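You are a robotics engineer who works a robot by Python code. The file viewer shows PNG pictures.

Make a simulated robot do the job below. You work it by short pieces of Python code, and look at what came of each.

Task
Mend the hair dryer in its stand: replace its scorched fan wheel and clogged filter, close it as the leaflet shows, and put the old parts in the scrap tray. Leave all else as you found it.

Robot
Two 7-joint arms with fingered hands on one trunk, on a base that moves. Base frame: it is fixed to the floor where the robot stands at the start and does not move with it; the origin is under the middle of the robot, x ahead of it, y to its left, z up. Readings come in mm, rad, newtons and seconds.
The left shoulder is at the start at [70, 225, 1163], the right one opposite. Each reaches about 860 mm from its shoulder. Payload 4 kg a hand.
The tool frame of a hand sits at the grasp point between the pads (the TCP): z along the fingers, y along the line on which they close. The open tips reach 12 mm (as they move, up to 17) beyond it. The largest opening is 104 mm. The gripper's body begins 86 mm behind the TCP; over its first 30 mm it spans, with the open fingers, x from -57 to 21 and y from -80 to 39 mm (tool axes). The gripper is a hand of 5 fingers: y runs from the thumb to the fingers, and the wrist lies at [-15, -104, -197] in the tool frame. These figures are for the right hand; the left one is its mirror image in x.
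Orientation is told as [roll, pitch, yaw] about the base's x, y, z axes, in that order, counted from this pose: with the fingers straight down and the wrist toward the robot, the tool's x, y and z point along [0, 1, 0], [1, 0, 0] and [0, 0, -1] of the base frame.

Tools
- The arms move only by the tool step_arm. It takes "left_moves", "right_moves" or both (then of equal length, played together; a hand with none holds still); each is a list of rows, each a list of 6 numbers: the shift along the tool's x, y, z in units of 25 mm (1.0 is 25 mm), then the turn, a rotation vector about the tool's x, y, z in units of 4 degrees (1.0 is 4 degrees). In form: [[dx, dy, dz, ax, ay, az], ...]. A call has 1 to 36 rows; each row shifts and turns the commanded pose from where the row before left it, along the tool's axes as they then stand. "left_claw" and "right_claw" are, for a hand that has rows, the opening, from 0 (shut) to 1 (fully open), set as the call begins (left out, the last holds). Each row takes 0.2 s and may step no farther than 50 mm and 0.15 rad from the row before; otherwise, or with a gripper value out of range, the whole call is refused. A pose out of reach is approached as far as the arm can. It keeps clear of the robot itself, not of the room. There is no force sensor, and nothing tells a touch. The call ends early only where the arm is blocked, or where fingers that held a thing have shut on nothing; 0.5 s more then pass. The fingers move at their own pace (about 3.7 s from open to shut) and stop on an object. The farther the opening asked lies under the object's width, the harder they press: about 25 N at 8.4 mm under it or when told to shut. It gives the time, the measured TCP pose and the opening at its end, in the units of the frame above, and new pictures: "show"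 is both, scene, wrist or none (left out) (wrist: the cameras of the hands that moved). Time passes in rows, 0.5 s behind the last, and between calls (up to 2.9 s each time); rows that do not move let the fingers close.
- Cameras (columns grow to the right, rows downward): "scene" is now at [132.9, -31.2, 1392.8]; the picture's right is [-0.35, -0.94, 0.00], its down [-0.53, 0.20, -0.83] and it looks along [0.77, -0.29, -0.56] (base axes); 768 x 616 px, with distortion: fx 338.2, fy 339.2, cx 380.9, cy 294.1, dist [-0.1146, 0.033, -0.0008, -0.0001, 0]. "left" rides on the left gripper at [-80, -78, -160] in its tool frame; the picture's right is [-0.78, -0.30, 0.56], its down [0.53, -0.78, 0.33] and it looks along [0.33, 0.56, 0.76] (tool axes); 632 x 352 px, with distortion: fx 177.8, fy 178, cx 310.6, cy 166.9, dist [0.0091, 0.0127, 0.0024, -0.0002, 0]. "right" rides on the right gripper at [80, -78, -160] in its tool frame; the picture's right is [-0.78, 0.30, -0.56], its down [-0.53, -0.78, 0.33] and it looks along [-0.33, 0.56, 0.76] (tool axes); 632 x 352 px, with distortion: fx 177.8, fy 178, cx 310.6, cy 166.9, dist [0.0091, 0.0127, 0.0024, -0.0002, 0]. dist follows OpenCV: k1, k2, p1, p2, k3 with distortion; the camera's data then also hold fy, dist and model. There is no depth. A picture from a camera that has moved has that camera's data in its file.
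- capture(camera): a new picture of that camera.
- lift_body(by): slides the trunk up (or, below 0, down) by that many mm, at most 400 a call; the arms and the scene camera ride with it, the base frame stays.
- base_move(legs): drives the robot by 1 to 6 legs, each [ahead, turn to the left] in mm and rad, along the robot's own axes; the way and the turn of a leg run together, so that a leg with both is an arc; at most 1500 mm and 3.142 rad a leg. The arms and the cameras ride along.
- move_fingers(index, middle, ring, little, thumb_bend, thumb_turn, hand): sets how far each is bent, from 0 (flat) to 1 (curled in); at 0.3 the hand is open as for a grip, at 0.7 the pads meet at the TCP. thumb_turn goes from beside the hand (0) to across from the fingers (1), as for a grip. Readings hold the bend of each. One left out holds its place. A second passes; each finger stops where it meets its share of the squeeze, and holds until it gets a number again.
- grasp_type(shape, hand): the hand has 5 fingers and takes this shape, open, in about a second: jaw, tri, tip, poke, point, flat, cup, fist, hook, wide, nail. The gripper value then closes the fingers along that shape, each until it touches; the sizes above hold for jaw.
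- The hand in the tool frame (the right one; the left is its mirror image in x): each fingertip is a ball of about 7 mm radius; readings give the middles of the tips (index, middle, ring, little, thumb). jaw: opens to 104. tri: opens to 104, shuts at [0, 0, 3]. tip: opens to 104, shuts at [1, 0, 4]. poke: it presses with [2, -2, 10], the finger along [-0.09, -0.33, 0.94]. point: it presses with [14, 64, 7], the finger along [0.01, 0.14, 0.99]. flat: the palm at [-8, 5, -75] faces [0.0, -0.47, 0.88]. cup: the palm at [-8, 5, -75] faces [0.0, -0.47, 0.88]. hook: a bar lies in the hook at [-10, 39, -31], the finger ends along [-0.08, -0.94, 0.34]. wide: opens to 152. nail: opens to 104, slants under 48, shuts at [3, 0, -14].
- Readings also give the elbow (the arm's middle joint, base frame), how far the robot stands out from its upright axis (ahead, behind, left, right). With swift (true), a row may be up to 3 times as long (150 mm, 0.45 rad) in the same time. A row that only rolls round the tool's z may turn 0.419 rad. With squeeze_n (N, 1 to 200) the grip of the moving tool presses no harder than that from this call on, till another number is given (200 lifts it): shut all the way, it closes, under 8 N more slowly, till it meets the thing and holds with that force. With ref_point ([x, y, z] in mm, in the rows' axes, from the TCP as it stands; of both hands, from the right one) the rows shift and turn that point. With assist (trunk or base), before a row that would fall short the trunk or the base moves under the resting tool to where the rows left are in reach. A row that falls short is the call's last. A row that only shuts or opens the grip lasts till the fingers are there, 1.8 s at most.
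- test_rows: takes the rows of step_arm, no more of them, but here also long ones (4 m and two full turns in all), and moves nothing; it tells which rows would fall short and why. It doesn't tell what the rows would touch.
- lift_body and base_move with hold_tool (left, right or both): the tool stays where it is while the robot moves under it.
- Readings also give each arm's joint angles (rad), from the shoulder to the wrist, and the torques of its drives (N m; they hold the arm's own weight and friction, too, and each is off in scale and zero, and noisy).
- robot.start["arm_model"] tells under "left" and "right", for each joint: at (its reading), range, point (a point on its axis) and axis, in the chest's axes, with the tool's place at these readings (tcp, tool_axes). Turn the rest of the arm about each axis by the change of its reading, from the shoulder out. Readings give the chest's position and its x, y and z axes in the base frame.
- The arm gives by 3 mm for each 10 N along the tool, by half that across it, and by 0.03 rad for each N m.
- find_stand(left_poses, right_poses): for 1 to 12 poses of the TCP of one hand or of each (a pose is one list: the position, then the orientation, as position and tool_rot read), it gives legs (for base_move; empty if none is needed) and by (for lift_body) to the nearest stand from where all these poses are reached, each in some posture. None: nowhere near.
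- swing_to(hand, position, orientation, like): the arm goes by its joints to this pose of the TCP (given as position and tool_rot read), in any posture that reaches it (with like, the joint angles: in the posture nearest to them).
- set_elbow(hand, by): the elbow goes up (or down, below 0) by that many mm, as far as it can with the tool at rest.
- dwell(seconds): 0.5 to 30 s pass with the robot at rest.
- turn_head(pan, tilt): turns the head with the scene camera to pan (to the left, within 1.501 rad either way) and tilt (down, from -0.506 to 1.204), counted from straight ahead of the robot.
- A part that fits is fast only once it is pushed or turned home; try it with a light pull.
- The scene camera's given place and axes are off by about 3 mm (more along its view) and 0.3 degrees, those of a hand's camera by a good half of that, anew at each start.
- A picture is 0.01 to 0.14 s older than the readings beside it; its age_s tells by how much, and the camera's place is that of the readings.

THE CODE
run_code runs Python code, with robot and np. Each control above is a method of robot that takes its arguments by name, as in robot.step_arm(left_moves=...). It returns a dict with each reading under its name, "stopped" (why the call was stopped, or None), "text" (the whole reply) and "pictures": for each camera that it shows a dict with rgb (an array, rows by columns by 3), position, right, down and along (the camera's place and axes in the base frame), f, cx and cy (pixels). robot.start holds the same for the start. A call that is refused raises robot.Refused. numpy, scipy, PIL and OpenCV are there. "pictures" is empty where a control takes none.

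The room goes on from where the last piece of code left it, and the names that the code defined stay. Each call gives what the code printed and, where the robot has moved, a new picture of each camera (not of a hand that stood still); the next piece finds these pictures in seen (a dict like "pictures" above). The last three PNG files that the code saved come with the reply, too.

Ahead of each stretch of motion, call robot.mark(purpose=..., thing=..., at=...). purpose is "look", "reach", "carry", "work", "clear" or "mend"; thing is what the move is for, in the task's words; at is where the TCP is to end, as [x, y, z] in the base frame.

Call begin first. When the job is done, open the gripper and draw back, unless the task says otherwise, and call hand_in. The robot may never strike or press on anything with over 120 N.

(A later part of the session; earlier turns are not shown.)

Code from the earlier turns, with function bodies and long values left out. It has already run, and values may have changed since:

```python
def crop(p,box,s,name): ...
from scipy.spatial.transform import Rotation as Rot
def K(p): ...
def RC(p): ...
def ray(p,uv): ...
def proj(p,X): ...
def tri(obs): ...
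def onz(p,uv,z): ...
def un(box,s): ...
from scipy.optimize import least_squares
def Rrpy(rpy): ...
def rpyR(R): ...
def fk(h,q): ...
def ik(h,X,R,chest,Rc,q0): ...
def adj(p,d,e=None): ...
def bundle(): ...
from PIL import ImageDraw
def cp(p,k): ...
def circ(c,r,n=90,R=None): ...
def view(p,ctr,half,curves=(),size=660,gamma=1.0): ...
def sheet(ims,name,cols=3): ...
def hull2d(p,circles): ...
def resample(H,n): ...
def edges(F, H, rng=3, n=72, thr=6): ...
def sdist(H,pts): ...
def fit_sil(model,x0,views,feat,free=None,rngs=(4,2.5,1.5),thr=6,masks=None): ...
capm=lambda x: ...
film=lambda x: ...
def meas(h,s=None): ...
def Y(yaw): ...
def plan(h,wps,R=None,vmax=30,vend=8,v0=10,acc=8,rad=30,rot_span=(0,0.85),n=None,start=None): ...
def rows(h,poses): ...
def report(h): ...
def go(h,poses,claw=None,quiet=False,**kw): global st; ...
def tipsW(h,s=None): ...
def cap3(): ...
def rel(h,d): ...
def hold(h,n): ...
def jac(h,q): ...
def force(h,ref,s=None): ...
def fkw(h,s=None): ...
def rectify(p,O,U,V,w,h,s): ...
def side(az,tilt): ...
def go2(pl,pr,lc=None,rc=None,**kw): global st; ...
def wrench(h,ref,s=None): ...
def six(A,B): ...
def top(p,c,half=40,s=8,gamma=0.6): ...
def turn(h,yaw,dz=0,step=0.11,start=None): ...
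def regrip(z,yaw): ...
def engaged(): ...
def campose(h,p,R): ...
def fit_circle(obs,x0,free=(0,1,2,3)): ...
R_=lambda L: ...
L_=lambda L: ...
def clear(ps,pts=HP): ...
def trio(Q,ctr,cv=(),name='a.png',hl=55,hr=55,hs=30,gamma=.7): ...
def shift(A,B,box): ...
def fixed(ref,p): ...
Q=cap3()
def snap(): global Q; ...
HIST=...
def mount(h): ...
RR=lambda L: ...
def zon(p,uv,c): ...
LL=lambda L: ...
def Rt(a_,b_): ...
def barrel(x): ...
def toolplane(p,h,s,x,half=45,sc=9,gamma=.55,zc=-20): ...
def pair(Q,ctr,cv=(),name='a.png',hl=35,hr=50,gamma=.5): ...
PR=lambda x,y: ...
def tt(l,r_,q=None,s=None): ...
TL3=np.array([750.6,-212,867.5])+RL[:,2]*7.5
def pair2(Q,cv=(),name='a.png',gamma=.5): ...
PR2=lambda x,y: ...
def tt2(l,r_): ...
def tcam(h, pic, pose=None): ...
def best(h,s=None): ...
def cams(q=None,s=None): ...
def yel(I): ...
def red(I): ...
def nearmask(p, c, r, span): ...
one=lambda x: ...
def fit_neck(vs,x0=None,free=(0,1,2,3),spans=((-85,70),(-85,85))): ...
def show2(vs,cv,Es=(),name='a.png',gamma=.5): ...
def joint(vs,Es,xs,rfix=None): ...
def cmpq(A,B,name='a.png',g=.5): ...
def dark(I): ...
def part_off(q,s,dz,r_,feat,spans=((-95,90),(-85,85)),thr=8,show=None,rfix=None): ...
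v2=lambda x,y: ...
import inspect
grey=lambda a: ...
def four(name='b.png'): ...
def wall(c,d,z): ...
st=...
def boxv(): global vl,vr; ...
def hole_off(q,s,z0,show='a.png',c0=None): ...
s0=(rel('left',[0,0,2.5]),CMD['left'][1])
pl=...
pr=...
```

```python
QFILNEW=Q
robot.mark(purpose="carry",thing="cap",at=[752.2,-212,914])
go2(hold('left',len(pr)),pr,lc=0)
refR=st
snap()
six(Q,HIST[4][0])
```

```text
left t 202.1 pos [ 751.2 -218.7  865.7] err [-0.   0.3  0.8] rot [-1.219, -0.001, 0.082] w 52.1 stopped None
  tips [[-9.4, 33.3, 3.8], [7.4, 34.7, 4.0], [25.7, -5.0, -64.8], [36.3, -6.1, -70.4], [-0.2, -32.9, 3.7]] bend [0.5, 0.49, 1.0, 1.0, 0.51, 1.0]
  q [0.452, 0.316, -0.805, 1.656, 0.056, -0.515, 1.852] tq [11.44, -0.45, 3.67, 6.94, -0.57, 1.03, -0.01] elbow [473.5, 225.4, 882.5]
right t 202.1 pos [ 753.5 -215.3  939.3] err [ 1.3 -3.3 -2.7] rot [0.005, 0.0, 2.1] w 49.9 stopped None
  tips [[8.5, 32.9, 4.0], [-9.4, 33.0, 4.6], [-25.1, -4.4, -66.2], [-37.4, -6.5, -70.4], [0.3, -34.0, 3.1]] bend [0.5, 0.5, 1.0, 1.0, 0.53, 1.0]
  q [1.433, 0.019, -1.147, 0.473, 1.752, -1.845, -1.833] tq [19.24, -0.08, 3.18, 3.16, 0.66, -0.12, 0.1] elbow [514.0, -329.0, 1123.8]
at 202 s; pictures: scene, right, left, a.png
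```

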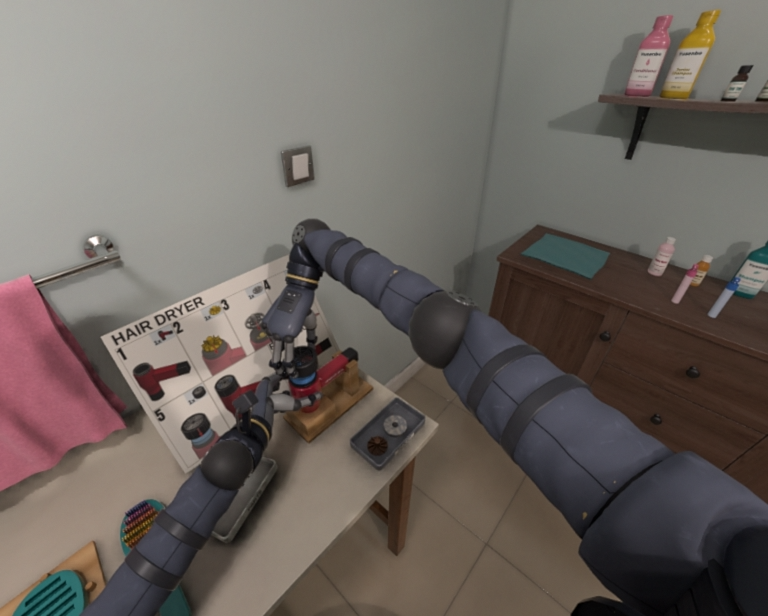

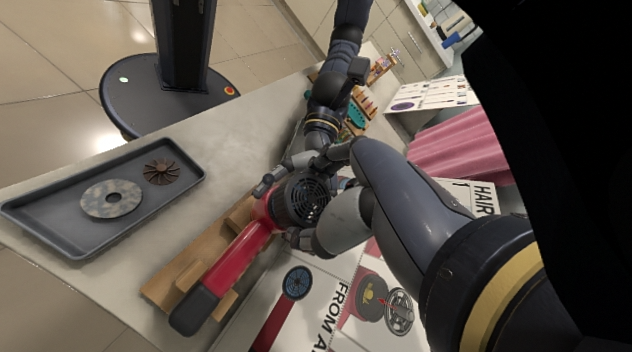

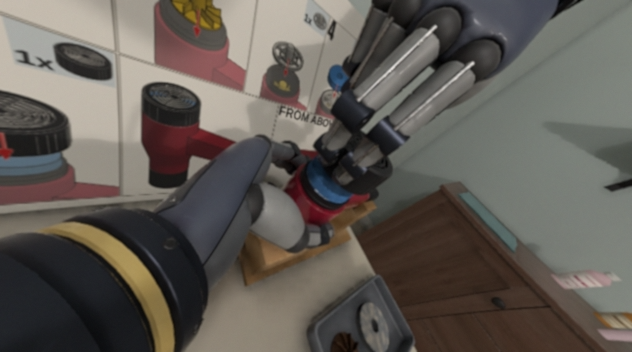

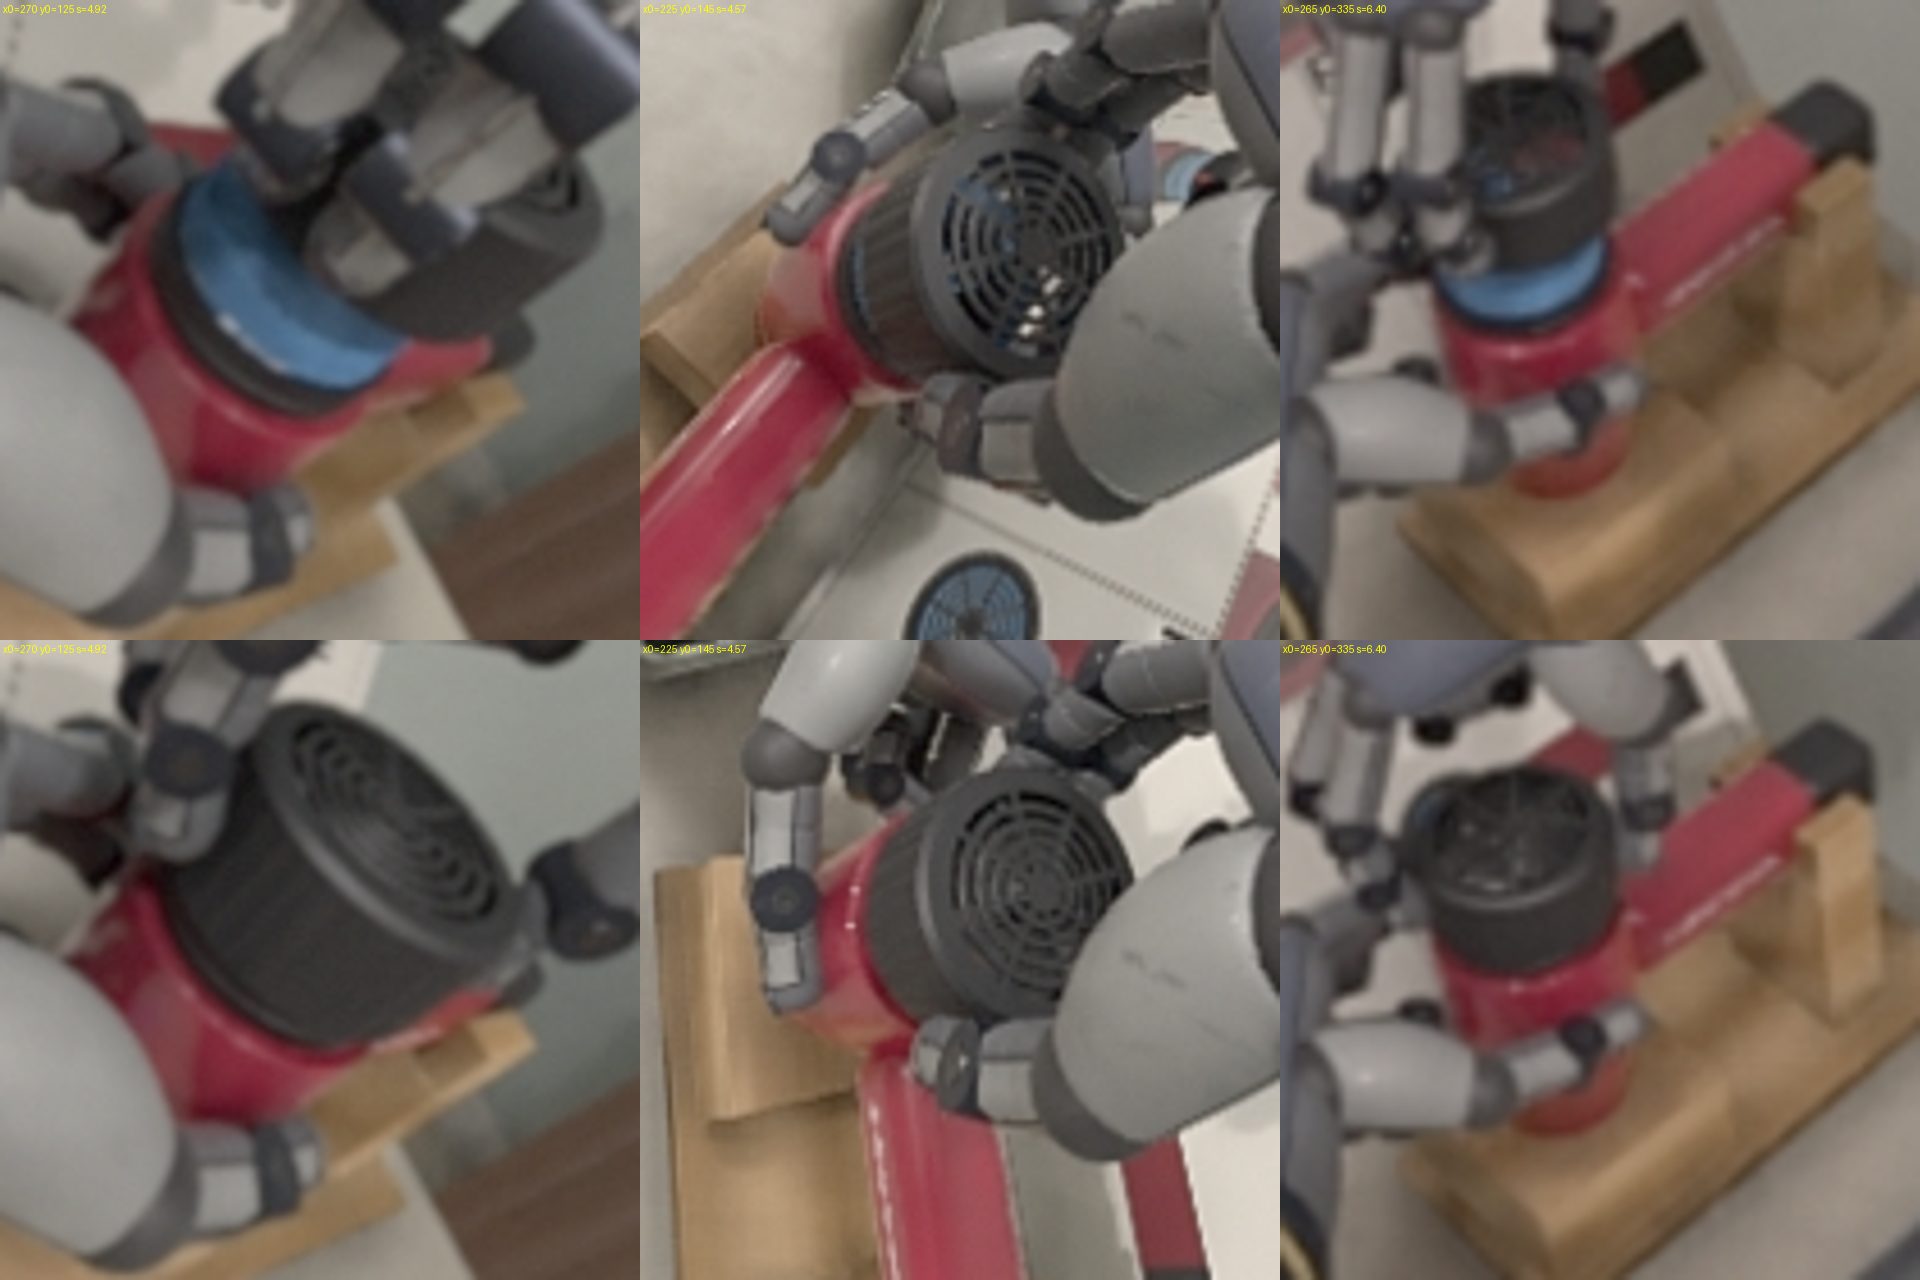

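```python
def capT(x):
    # x: bottom centre xyz, tilt about x,y (deg), r, height
    R=Rot.from_rotvec(np.radians([x[3],x[4],0])).as_matrix();c=np.array(x[:3]);a=R[:,2]
    return [circ(c,x[5],120,R),circ(c+a*(x[6]-1.5),x[5],120,R),circ(c+a*x[6],x[5]-1.5,120,R)]
def boxes(*bs): return lambda e: np.any([(e[:,0]>b[0])&(e[:,0]<b[2])&(e[:,1]>b[1])&(e[:,1]<b[3]) for b in bs],0)
def cb(o,s,*bs): return boxes(*[(o[0]+b[0]/s,o[1]+b[1]/s,o[0]+b[2]/s,o[1]+b[3]/s) for b in bs])
sN=[s for q,s,c in HIST if q is QFILNEW][0]
a,b=cams(QFILNEW,sN);vv=[b,a,cp(QFILNEW['scene'],'s')]
mk=[cb((255,158),7.11,(100,90,320,480),(505,180,560,280)),cb((367,117),9.14,(100,250,370,500),(240,140,470,370)),cb((327,284),11.43,(190,200,450,280),(185,410,470,520))]
p0,R0=best('right',sN);print(p0)
Es=[];xs=[]
for v,m in zip(vv,mk):
    x0=np.array([*p0[:2],p0[2]-15,0,0,29.7,25])
    d=ray(v,proj(v,x0[:3])[0])[1];e1=np.cross(d,[0,0,1.]);e1/=np.linalg.norm(e1);e2=np.cross(d,e1)
    mod=lambda y:capT(np.r_[x0[:3]+e1*y[0]+e2*y[1],x0[3:]])
    y,E=fit_sil(mod,[0,0],[v],lambda I:I.mean(2),rngs=(4,2.5,2),thr=6,masks=[m]);Es.append(E[0]);xs.append((e1,e2,y))
def f(z):
    o=[]
    for i,(v,E,(e1,e2,y)) in enumerate(zip(vv,Es,xs)):
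        o.append(sdist(hull2d(v,capT(np.r_[x0[:3]+e1*z[4+2*i]+e2*z[5+2*i],z[:4]])),E))
    return np.concatenate(o)
s_=least_squares(f,np.r_[0,0,29.7,25,np.concatenate([y for _,_,y in xs])],loss='cauchy',f_scale=.4,jac='3-point');z=s_.x;print(z.round(2),np.median(abs(s_.fun)))
ims=[]
for i,(v,E,(e1,e2,y),c_,h_) in enumerate(zip(vv,Es,xs,[(300,203),(402,152),(355,312)],[45,35,28])):
    cc=x0[:3]+e1*z[4+2*i]+e2*z[5+2*i];print(cc.round(1),(R0.T@(cc-p0)).round(1))
    im=view(v,c_,h_,capT(np.r_[cc,z[:4]]),640,.5);d=ImageDraw.Draw(im)
    for x,y in (E-[c_[0]-h_,c_[1]-h_]+.5)*320/h_: d.ellipse((x-3,y-3,x+3,y+3),outline='white')
    ims.append(im)
sheet(ims,'a.png')
ax=Rot.from_rotvec(np.radians([z[0],z[1],0])).apply([0,0,1]);print('axis in tool',(R0.T@ax).round(3))
```

```text
[ 826.85 -382.2   926.85]
fit [-1.13  2.67] n [30] med 0.15
fit [-1.38  2.54] n [49] med 0.19
fit [-1.5   1.27] n [46] med 0.02
[ 0.51  0.45 29.62 26.08 -1.25  2.85 -1.42  3.11 -1.56  1.79] 0.10495931493267108
[ 824.7 -380.6  910.3] [ 2.6 -0.7 16.5]
[ 827.7 -380.8  908.8] [ 0.6  1.6 18. ]
[ 826.6 -380.3  910.5] [ 1.6  1.  16.4]
axis in tool [-0.011 -0.002 -1.   ]
at 202 s; pictures: a.png
```

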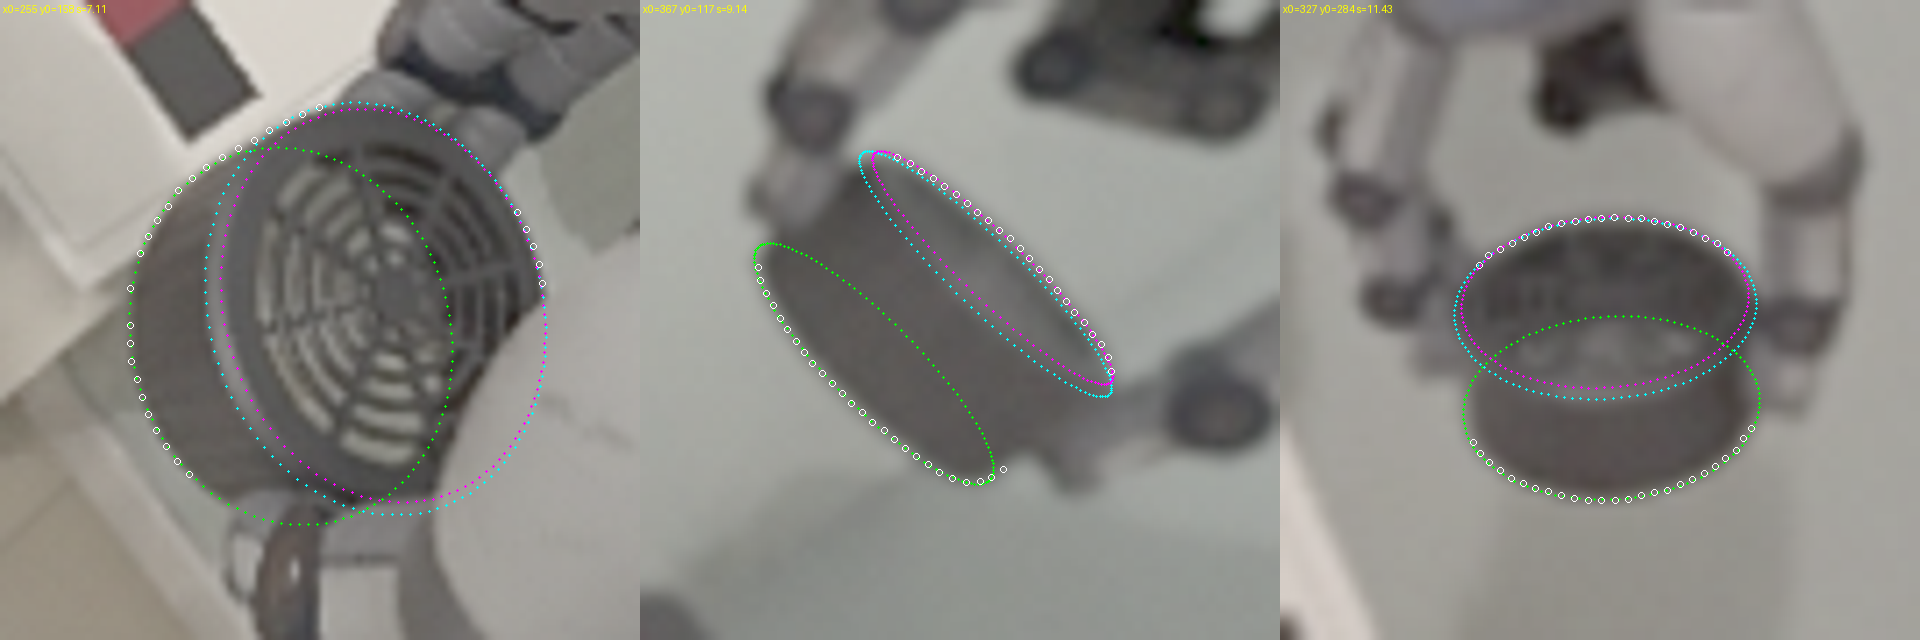

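```python
def fit2(v,c0,curves,feat,mask,rngs=(3,2,1.5),thr=4):
    c0=np.array(c0,float);d=ray(v,proj(v,c0)[0])[1];e1=np.cross(d,[0,0,1.]);e1/=np.linalg.norm(e1);e2=np.cross(d,e1)
    y,E=fit_sil(lambda y:curves(c0+e1*y[0]+e2*y[1]),[0,0],[v],feat,rngs=rngs,thr=thr,masks=[mask])
    return c0+e1*y[0]+e2*y[1],E[0]
blue=lambda I: I[...,2]
N0=np.array([751.,-212,894.5])
def cap_off(q,s,zb,spec,name='a.png'):
    a,b=cams(q,s);vv=[a,b,cp(q['scene'],'s')];obs=[];ims=[]
    pb,Rb=best('right',s);c0=np.r_[(pb+Rb@[1.5,0,17])[:2],zb]
    for v,(nsp,ft,m,cv),c_,h_ in zip(vv,spec,[(340,185),(296,205),(305,372)],[55,42,32]):
        n,En=fit2(v,N0,lambda c:[circ(c,26.3,181)],red,nearmask(v,N0,26.3,nsp))
        v=dict(v);v['position']=v['position']+N0-n
        c,Ec=fit2(v,c0,cv,ft,m(v,c0))
        obs.append((v,proj(v,c)[0]))
        im=view(v,c_,h_,[circ(N0,26.3)]+cv(c),640,.5);d=ImageDraw.Draw(im)
        for x,y in (np.r_[En,Ec]-[c_[0]-h_,c_[1]-h_]+.5)*320/h_: d.ellipse((x-3,y-3,x+3,y+3),outline='white')
        ims.append(im);print('  neck',n.round(1),'cap',c.round(1))
    sheet(ims,name);X,r=tri(obs);print('cap-neck',(X-N0).round(1),r,'lr',(tri(obs[:2])[0]-N0).round(1),tri(obs[:2])[1]);return X-N0
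rim=lambda c:[circ(c,29.6,181)];whole=lambda c:capT([*c,0,0,29.6,26])
mx=lambda I:I.max(2)
spec=[((-70,70),mx,lambda v,c:cb((270,125),4.92,(345,180,640,360),(255,205,310,262)),whole),
      ((-35,35),blue,lambda v,c:nearmask(v,c,29.6,(-25,25)),rim),
      ((-65,65),mx,lambda v,c:cb((265,335),6.4,(205,215,345,280),(190,60,270,100)),whole)]
d=cap_off(Q,st,923,spec)
sheet([view(X['right'],(300,203),42,[],900,.45) for X in (Q,QFILNEW)],'b.png')
```

```text
fit [-0.64  3.16] n [36] med 0.09
fit [-0.35 -1.05] n [26] med 0.15
  neck [ 750.4 -210.2  891.9] cap [ 752.4 -216.1  923.9]
fit [-0.27  2.35] n [17] med 0.06
fit [-0.34 -2.02] n [8] med 0.12
  neck [ 750.2 -213.9  893.4] cap [ 752.  -214.1  924.1]
fit [-0.18  0.29] n [28] med 0.09
fit [-0.06  0.14] n [25] med 0.18
  neck [ 750.8 -211.8  894.3] cap [ 751.8 -215.8  922.9]
cap-neck [ 0.4 -3.  30. ] [0.3, 0.7, 0.9] lr [ 0.6 -2.8 30.3] [0.2, 0.2]
at 202 s; pictures: a.png, b.png
```

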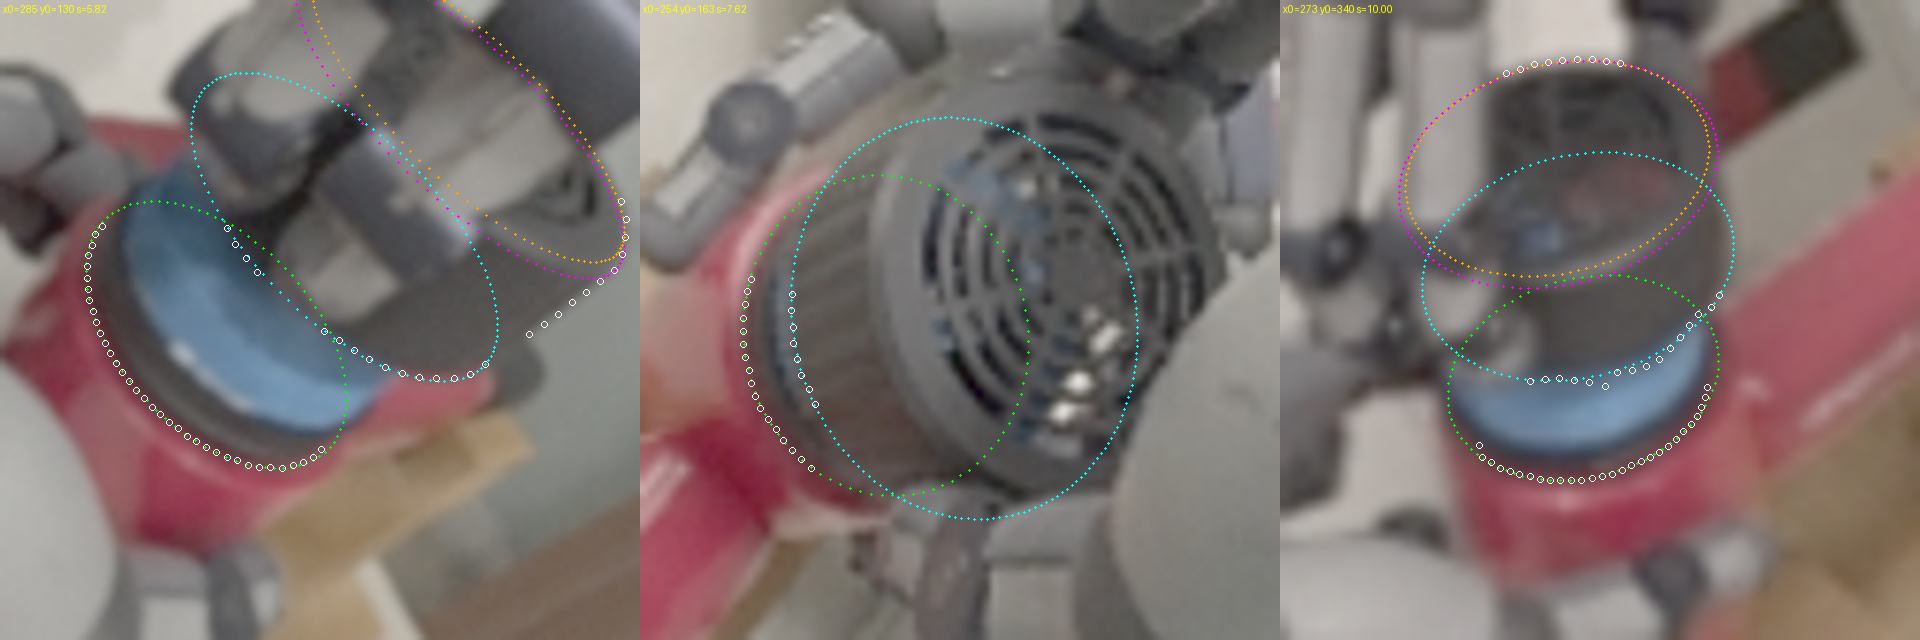

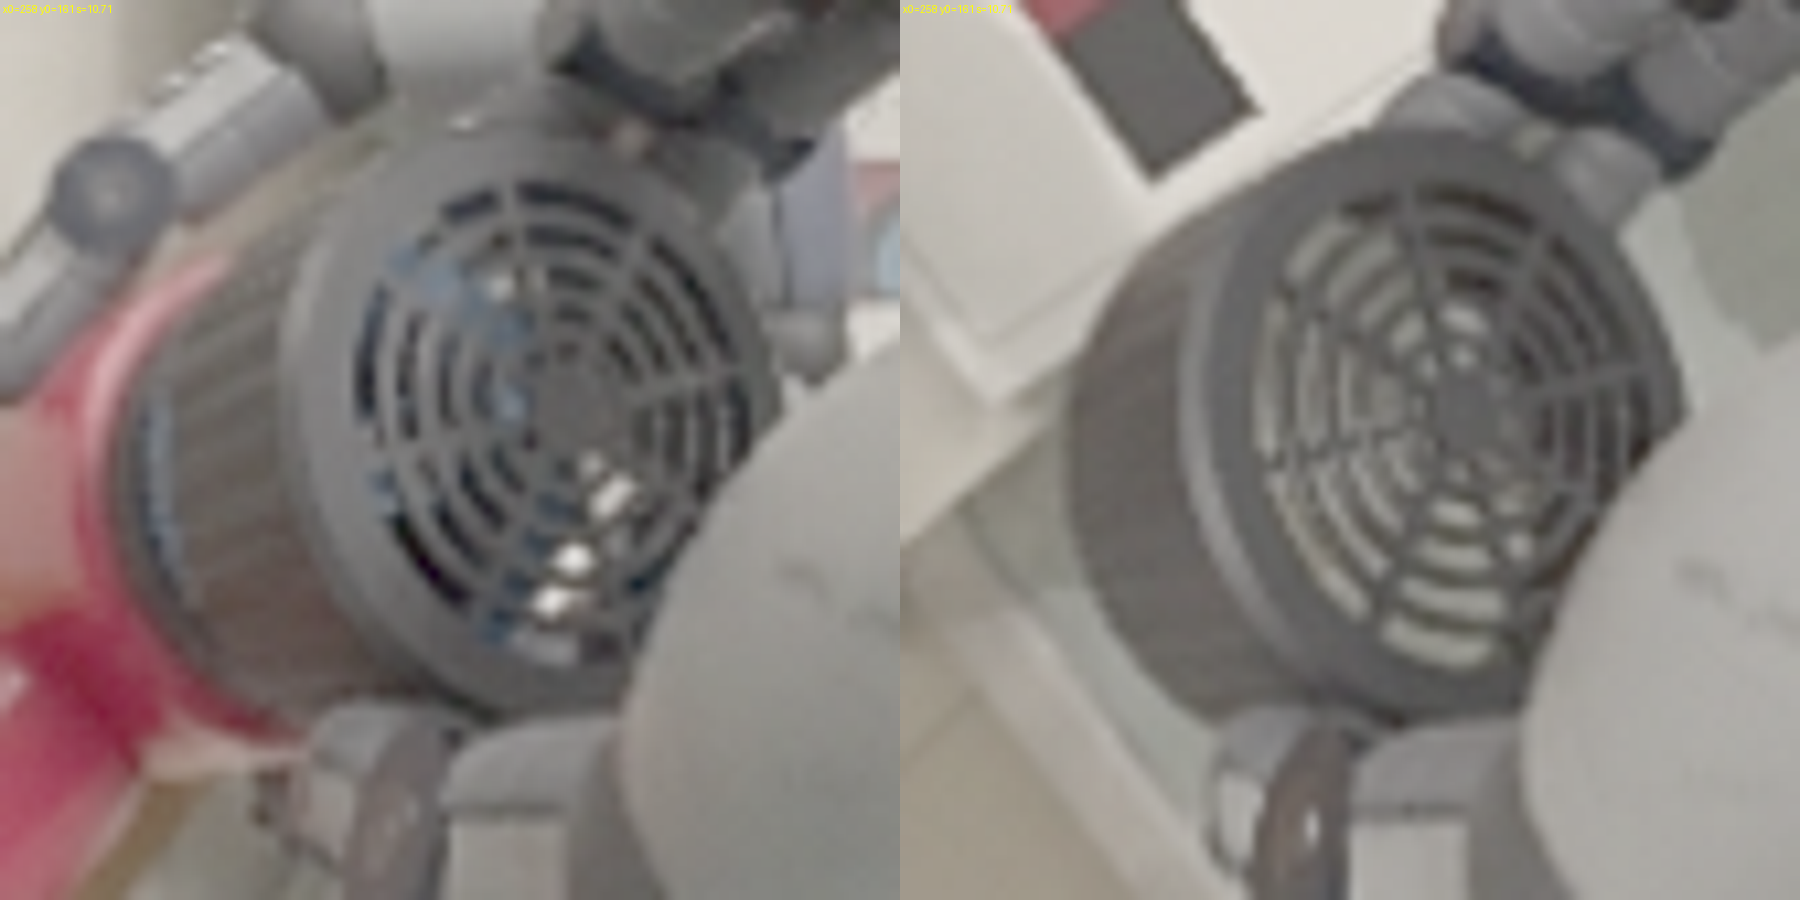

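```python
go('right',plan('right',[rel('right',[-0.4,2.8,-9.5])],v0=3,acc=1,vmax=3.5,vend=1.5))
refR=st;snap()
spec=[((-70,70),mx,lambda v,c:nearmask(v,c,29.6,(15,85)),rim),
      ((-35,35),lambda I:-I.mean(2),lambda v,c:nearmask(v,c,29.6,(-25,25)),rim),
      ((-65,65),mx,lambda v,c:nearmask(v,c,29.6,(-20,65)),rim)]
# the cap's ray in the right camera is fixed by the grip
uvR=proj(vv[0],[824.7,-380.6,910.3])[0]
def cap_off2(q,s,zb,name='a.png',nsp=((-70,70),(-35,35),(-65,65))):
    a,b=cams(q,s);V=[a,b,cp(q['scene'],'s')];obs=[];ims=[]
    pb,Rb=best('right',s);c0=np.r_[(pb+Rb@[1.5,0,17])[:2],zb]
    for i,(v,c_,h_) in enumerate(zip(V,[(340,185),(296,205),(305,372)],[55,42,32])):
        n,En=fit2(v,N0,lambda c:[circ(c,26.3,181)],red,nearmask(v,N0,26.3,nsp[i]))
        v=dict(v);v['position']=v['position']+N0-n
        if i==1: c=onz(v,uvR,zb);Ec=np.zeros((0,2))
        else:
            u0=proj(v,c0)[0]
            m=(lambda e:(e[:,0]>u0[0]-2)&(e[:,1]>u0[1]-4)) if i==0 else (lambda e:(e[:,0]>u0[0]-5)&((e[:,1]>u0[1]+2)|((e[:,1]<u0[1]-15)&(e[:,0]<u0[0]+3))))
            c,Ec=fit2(v,c0,whole,mx,m,rngs=(2.5,1.5,1.2))
        obs.append((v,proj(v,c)[0]))
        im=view(v,c_,h_,[circ(N0,26.3)]+whole(c),640,.5);d=ImageDraw.Draw(im)
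        for x,y in (np.r_[En,Ec]-[c_[0]-h_,c_[1]-h_]+.5)*320/h_: d.ellipse((x-3,y-3,x+3,y+3),outline='white')
        ims.append(im);print('  neck',n.round(1),'cap',c.round(1))
    sheet(ims,name);X,r=tri(obs);print('cap-neck',(X-N0).round(1),r,'lr',(tri(obs[:2])[0]-N0).round(1),tri(obs[:2])[1]);return X-N0
d=cap_off2(Q,st,915)
```

```text
right t 203.3 pos [ 754.2 -212.3  929.1] err [ 2.4 -3.1 -3.4] rot [0.005, 0.0, 2.1] w 49.9 stopped None
  tips [[8.5, 32.9, 4.0], [-9.4, 33.0, 4.6], [-25.1, -4.4, -66.2], [-37.4, -6.5, -70.4], [0.3, -34.0, 3.1]] bend [0.5, 0.5, 1.0, 1.0, 0.53, 1.0]
  q [1.421, 0.01, -1.147, 0.463, 1.744, -1.833, -1.843] tq [18.92, -1.25, 2.9, 2.53, 0.69, -0.21, 0.0] elbow [511.4, -322.8, 1123.2]
fit [-0.4   2.84] n [35] med 0.11
fit [-0.23 -0.29] n [20] med 0.15
  neck [ 750.3 -210.5  892.2] cap [ 752.6 -212.8  915.3]
fit [0.15 2.29] n [17] med 0.01
  neck [ 750.6 -214.   893.4] cap [ 752.  -212.3  915. ]
fit [-0.27  0.49] n [28] med 0.15
fit [-1.43  0.34] n [21] med 0.1
  neck [ 750.7 -211.6  894.2] cap [ 752.5 -211.4  914.8]
cap-neck [ 1.1  0.  20.8] [0.5, 0.5, 0.7] lr [ 1.1 -0.5 21. ] [0.2, 0.2]
at 203 s; pictures: scene, right, a.png
```

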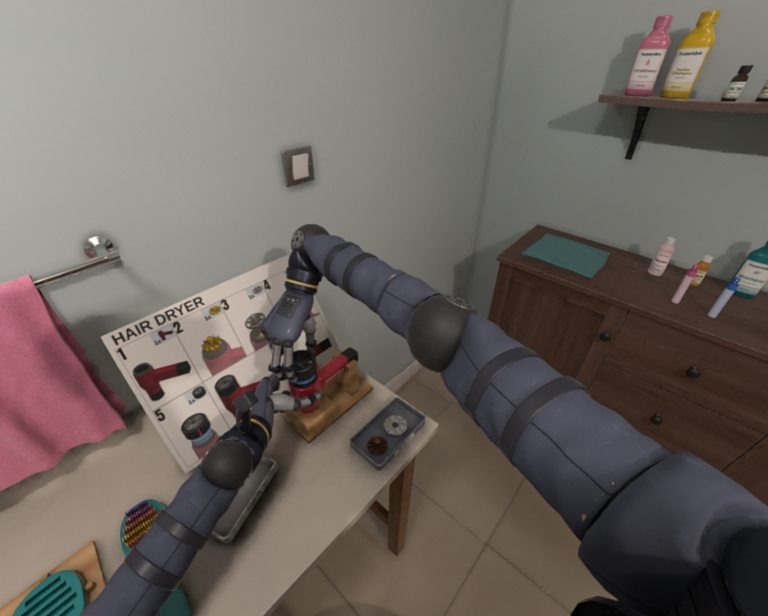

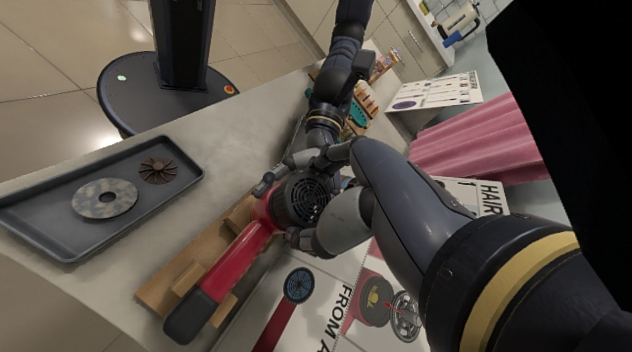

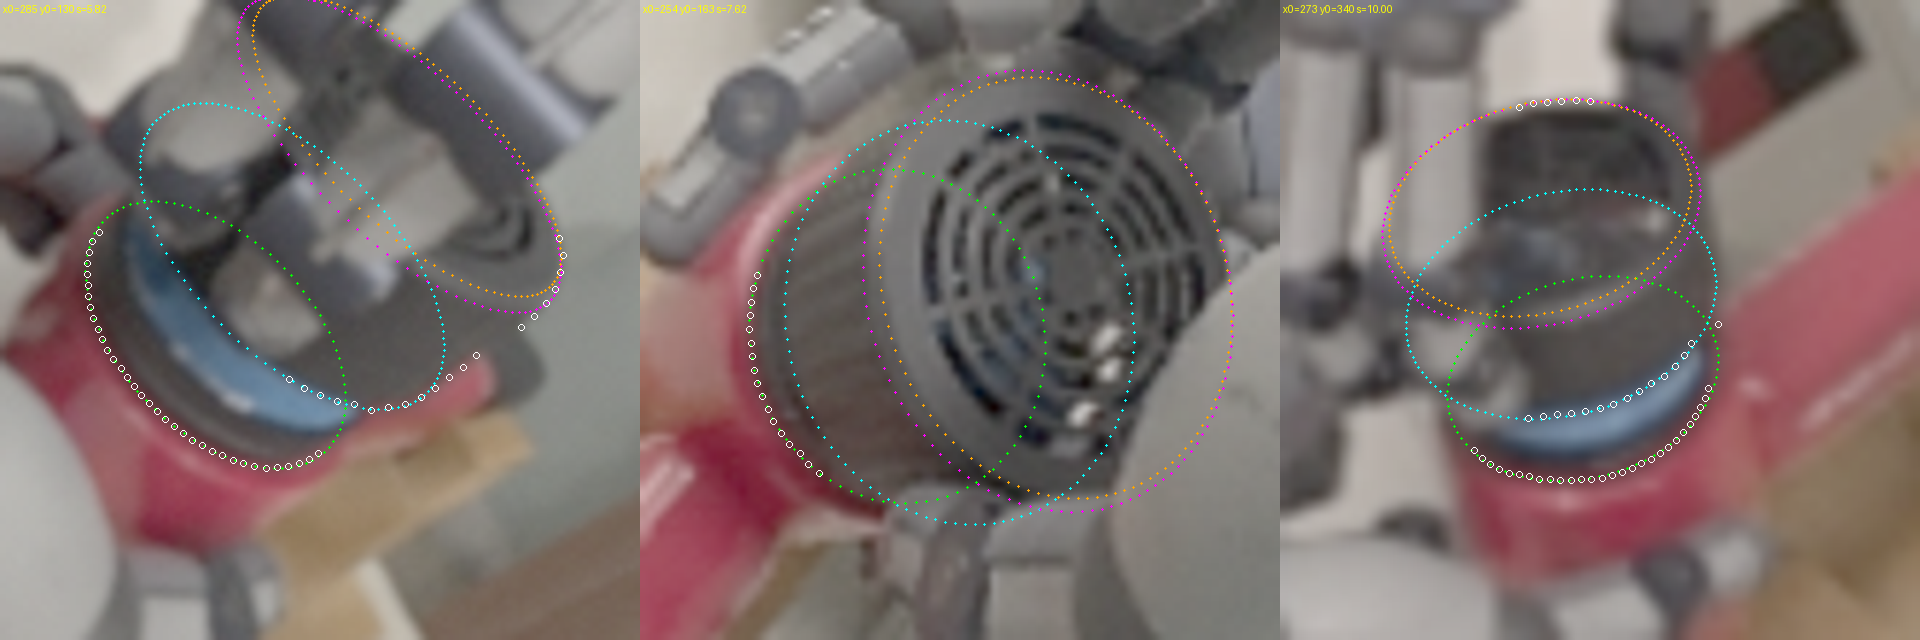

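```python
go('right',plan('right',[rel('right',[-1.0,0.2,-2]),rel('right',[-1.0,0.2,-11])],v0=2,acc=1,vmax=3,vend=1.5,rad=1))
print(force('right',refR));snap()
d=cap_off2(Q,st,904.5)
```

```text
right t 204.7 pos [ 753.7 -211.6  918.5] err [ 2.9 -2.6 -3. ] rot [0.005, 0.0, 2.1] w 49.9 stopped None
  tips [[8.5, 32.9, 4.0], [-9.4, 33.0, 4.6], [-25.1, -4.4, -66.2], [-37.4, -6.5, -70.4], [0.3, -34.0, 3.1]] bend [0.5, 0.5, 1.0, 1.0, 0.53, 1.0]
  q [1.403, 0.009, -1.147, 0.459, 1.735, -1.819, -1.854] tq [18.59, -1.23, 2.96, 2.74, 0.66, -0.21, 0.05] elbow [511.0, -322.3, 1115.1]
[-0.1  0.1 -0.3]
fit [-0.68  2.97] n [26] med 0.1
fit [-0.05  0.03] n [15] med 0.09
  neck [ 750.4 -210.2  892.1] cap [ 751.9 -212.4  904.5]
fit [-0.14  2.68] n [16] med 0.09
  neck [ 750.3 -214.2  893.1] cap [ 751.9 -211.8  904.5]
fit [-0.07  1.24] n [29] med 0.1
fit [5.36 0.69] n [12] med 0.25
  neck [ 750.1 -211.7  893.6] cap [ 749.9 -217.5  904. ]
cap-neck [ 0.3 -2.3 10.1] [1.8, 2.1, 3.5] lr [ 0.7 -0.1 10.3] [0.1, 0.1]
at 205 s; pictures: scene, right, a.png
```

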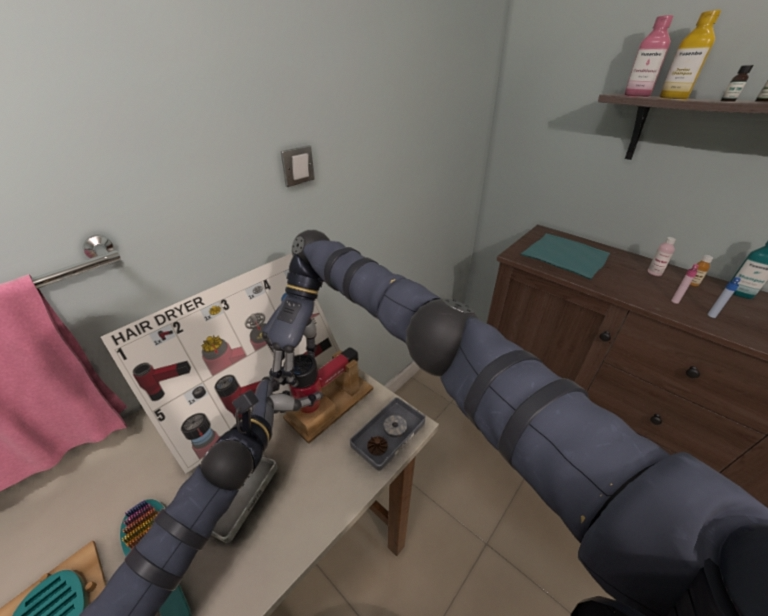

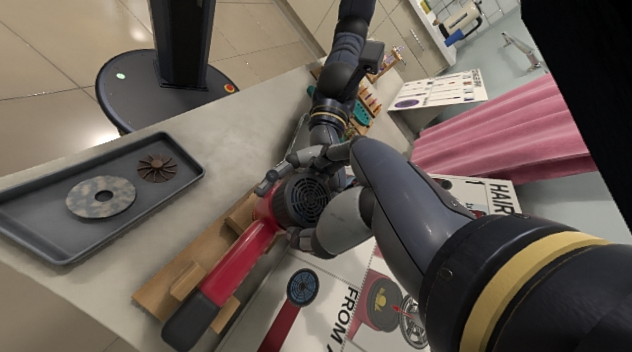

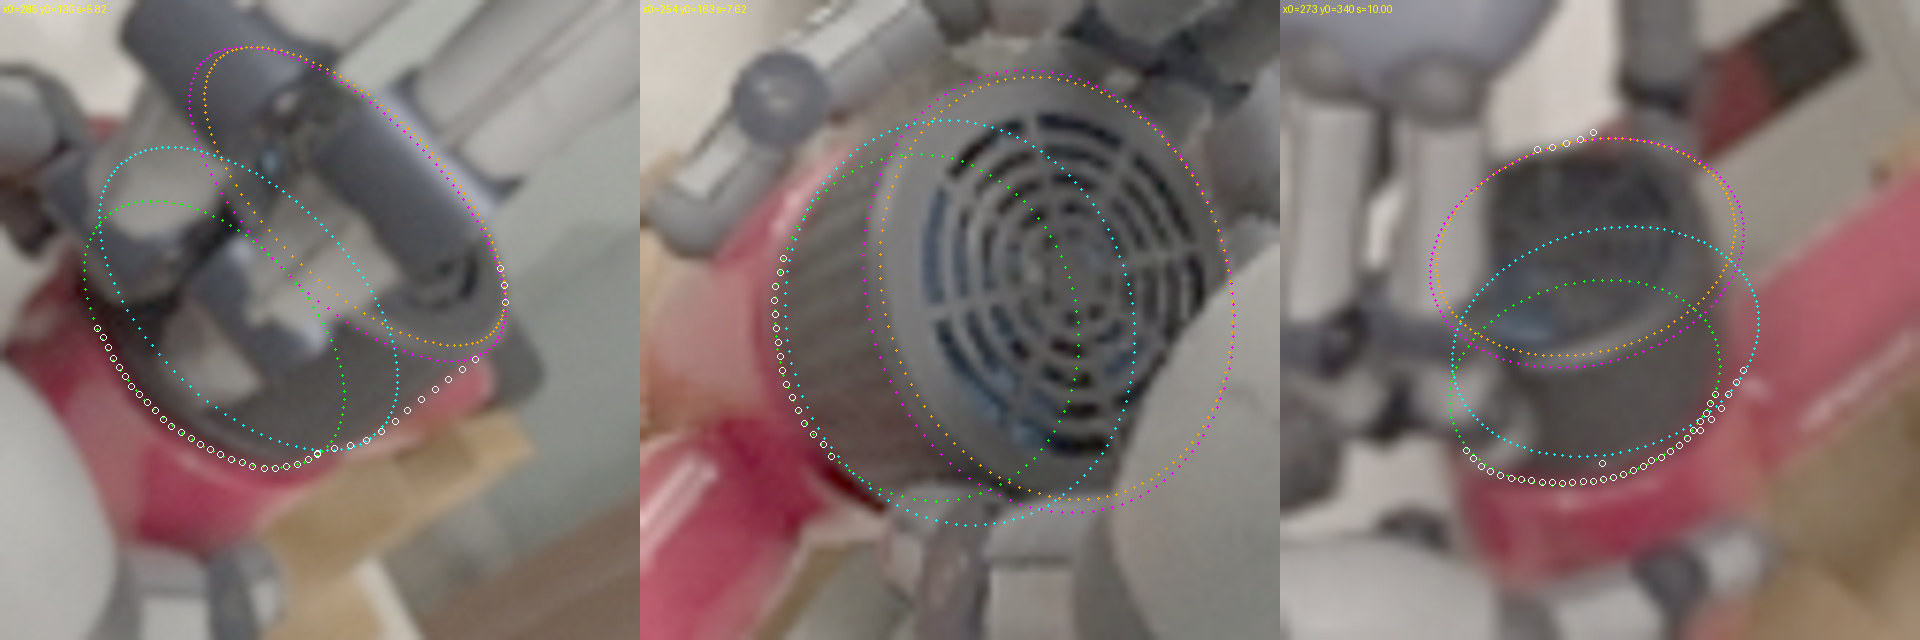

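```python
refR=st;QC0=Q
go('right',plan('right',[rel('right',[-0.8,0,-1]),rel('right',[-0.8,0,-7.5])],v0=1.3,acc=.5,vmax=2,vend=1,rad=.5))
print(force('right',refR),force('left',refR));snap()
d=cap_off2(Q,st,899)
```

```text
right t 206.1 pos [ 753.6 -211.8  914.9] err [ 3.6 -2.8  0.9] rot [0.003, 0.0, 2.1] w 50.0 stopped None
  tips [[8.4, 33.4, 3.6], [-9.4, 33.0, 4.6], [-25.1, -4.4, -66.2], [-37.4, -6.5, -70.4], [0.3, -34.0, 3.1]] bend [0.5, 0.5, 1.0, 1.0, 0.54, 1.0]
  q [1.395, 0.01, -1.145, 0.466, 1.73, -1.813, -1.855] tq [16.44, -0.57, 2.17, 2.59, 0.51, -0.06, 0.0] elbow [511.0, -323.1, 1111.1]
[-0.2  0.6 -3.6] [-0.2 -0.5 -0.1]
fit [-0.66  3.28] n [25] med 0.11
fit [0.03 0.76] n [16] med 0.25
  neck [ 750.3 -210.1  891.8] cap [ 751.3 -211.6  898.4]
fit [-0.21  2.66] n [15] med 0.29
  neck [ 750.2 -214.1  893.1] cap [ 752.  -210.3  899. ]
fit [0.86 1.5 ] n [25] med 0.07
fit [0.67 1.52] n [19] med 0.12
  neck [ 749.7 -212.5  893.5] cap [ 750.4 -212.3  898. ]
cap-neck [0.1 0.7 4.2] [0.1, 1.4, 1.4] lr [0.4 1.2 4.7] [0.6, 0.6]
at 206 s; pictures: scene, right, a.png
```

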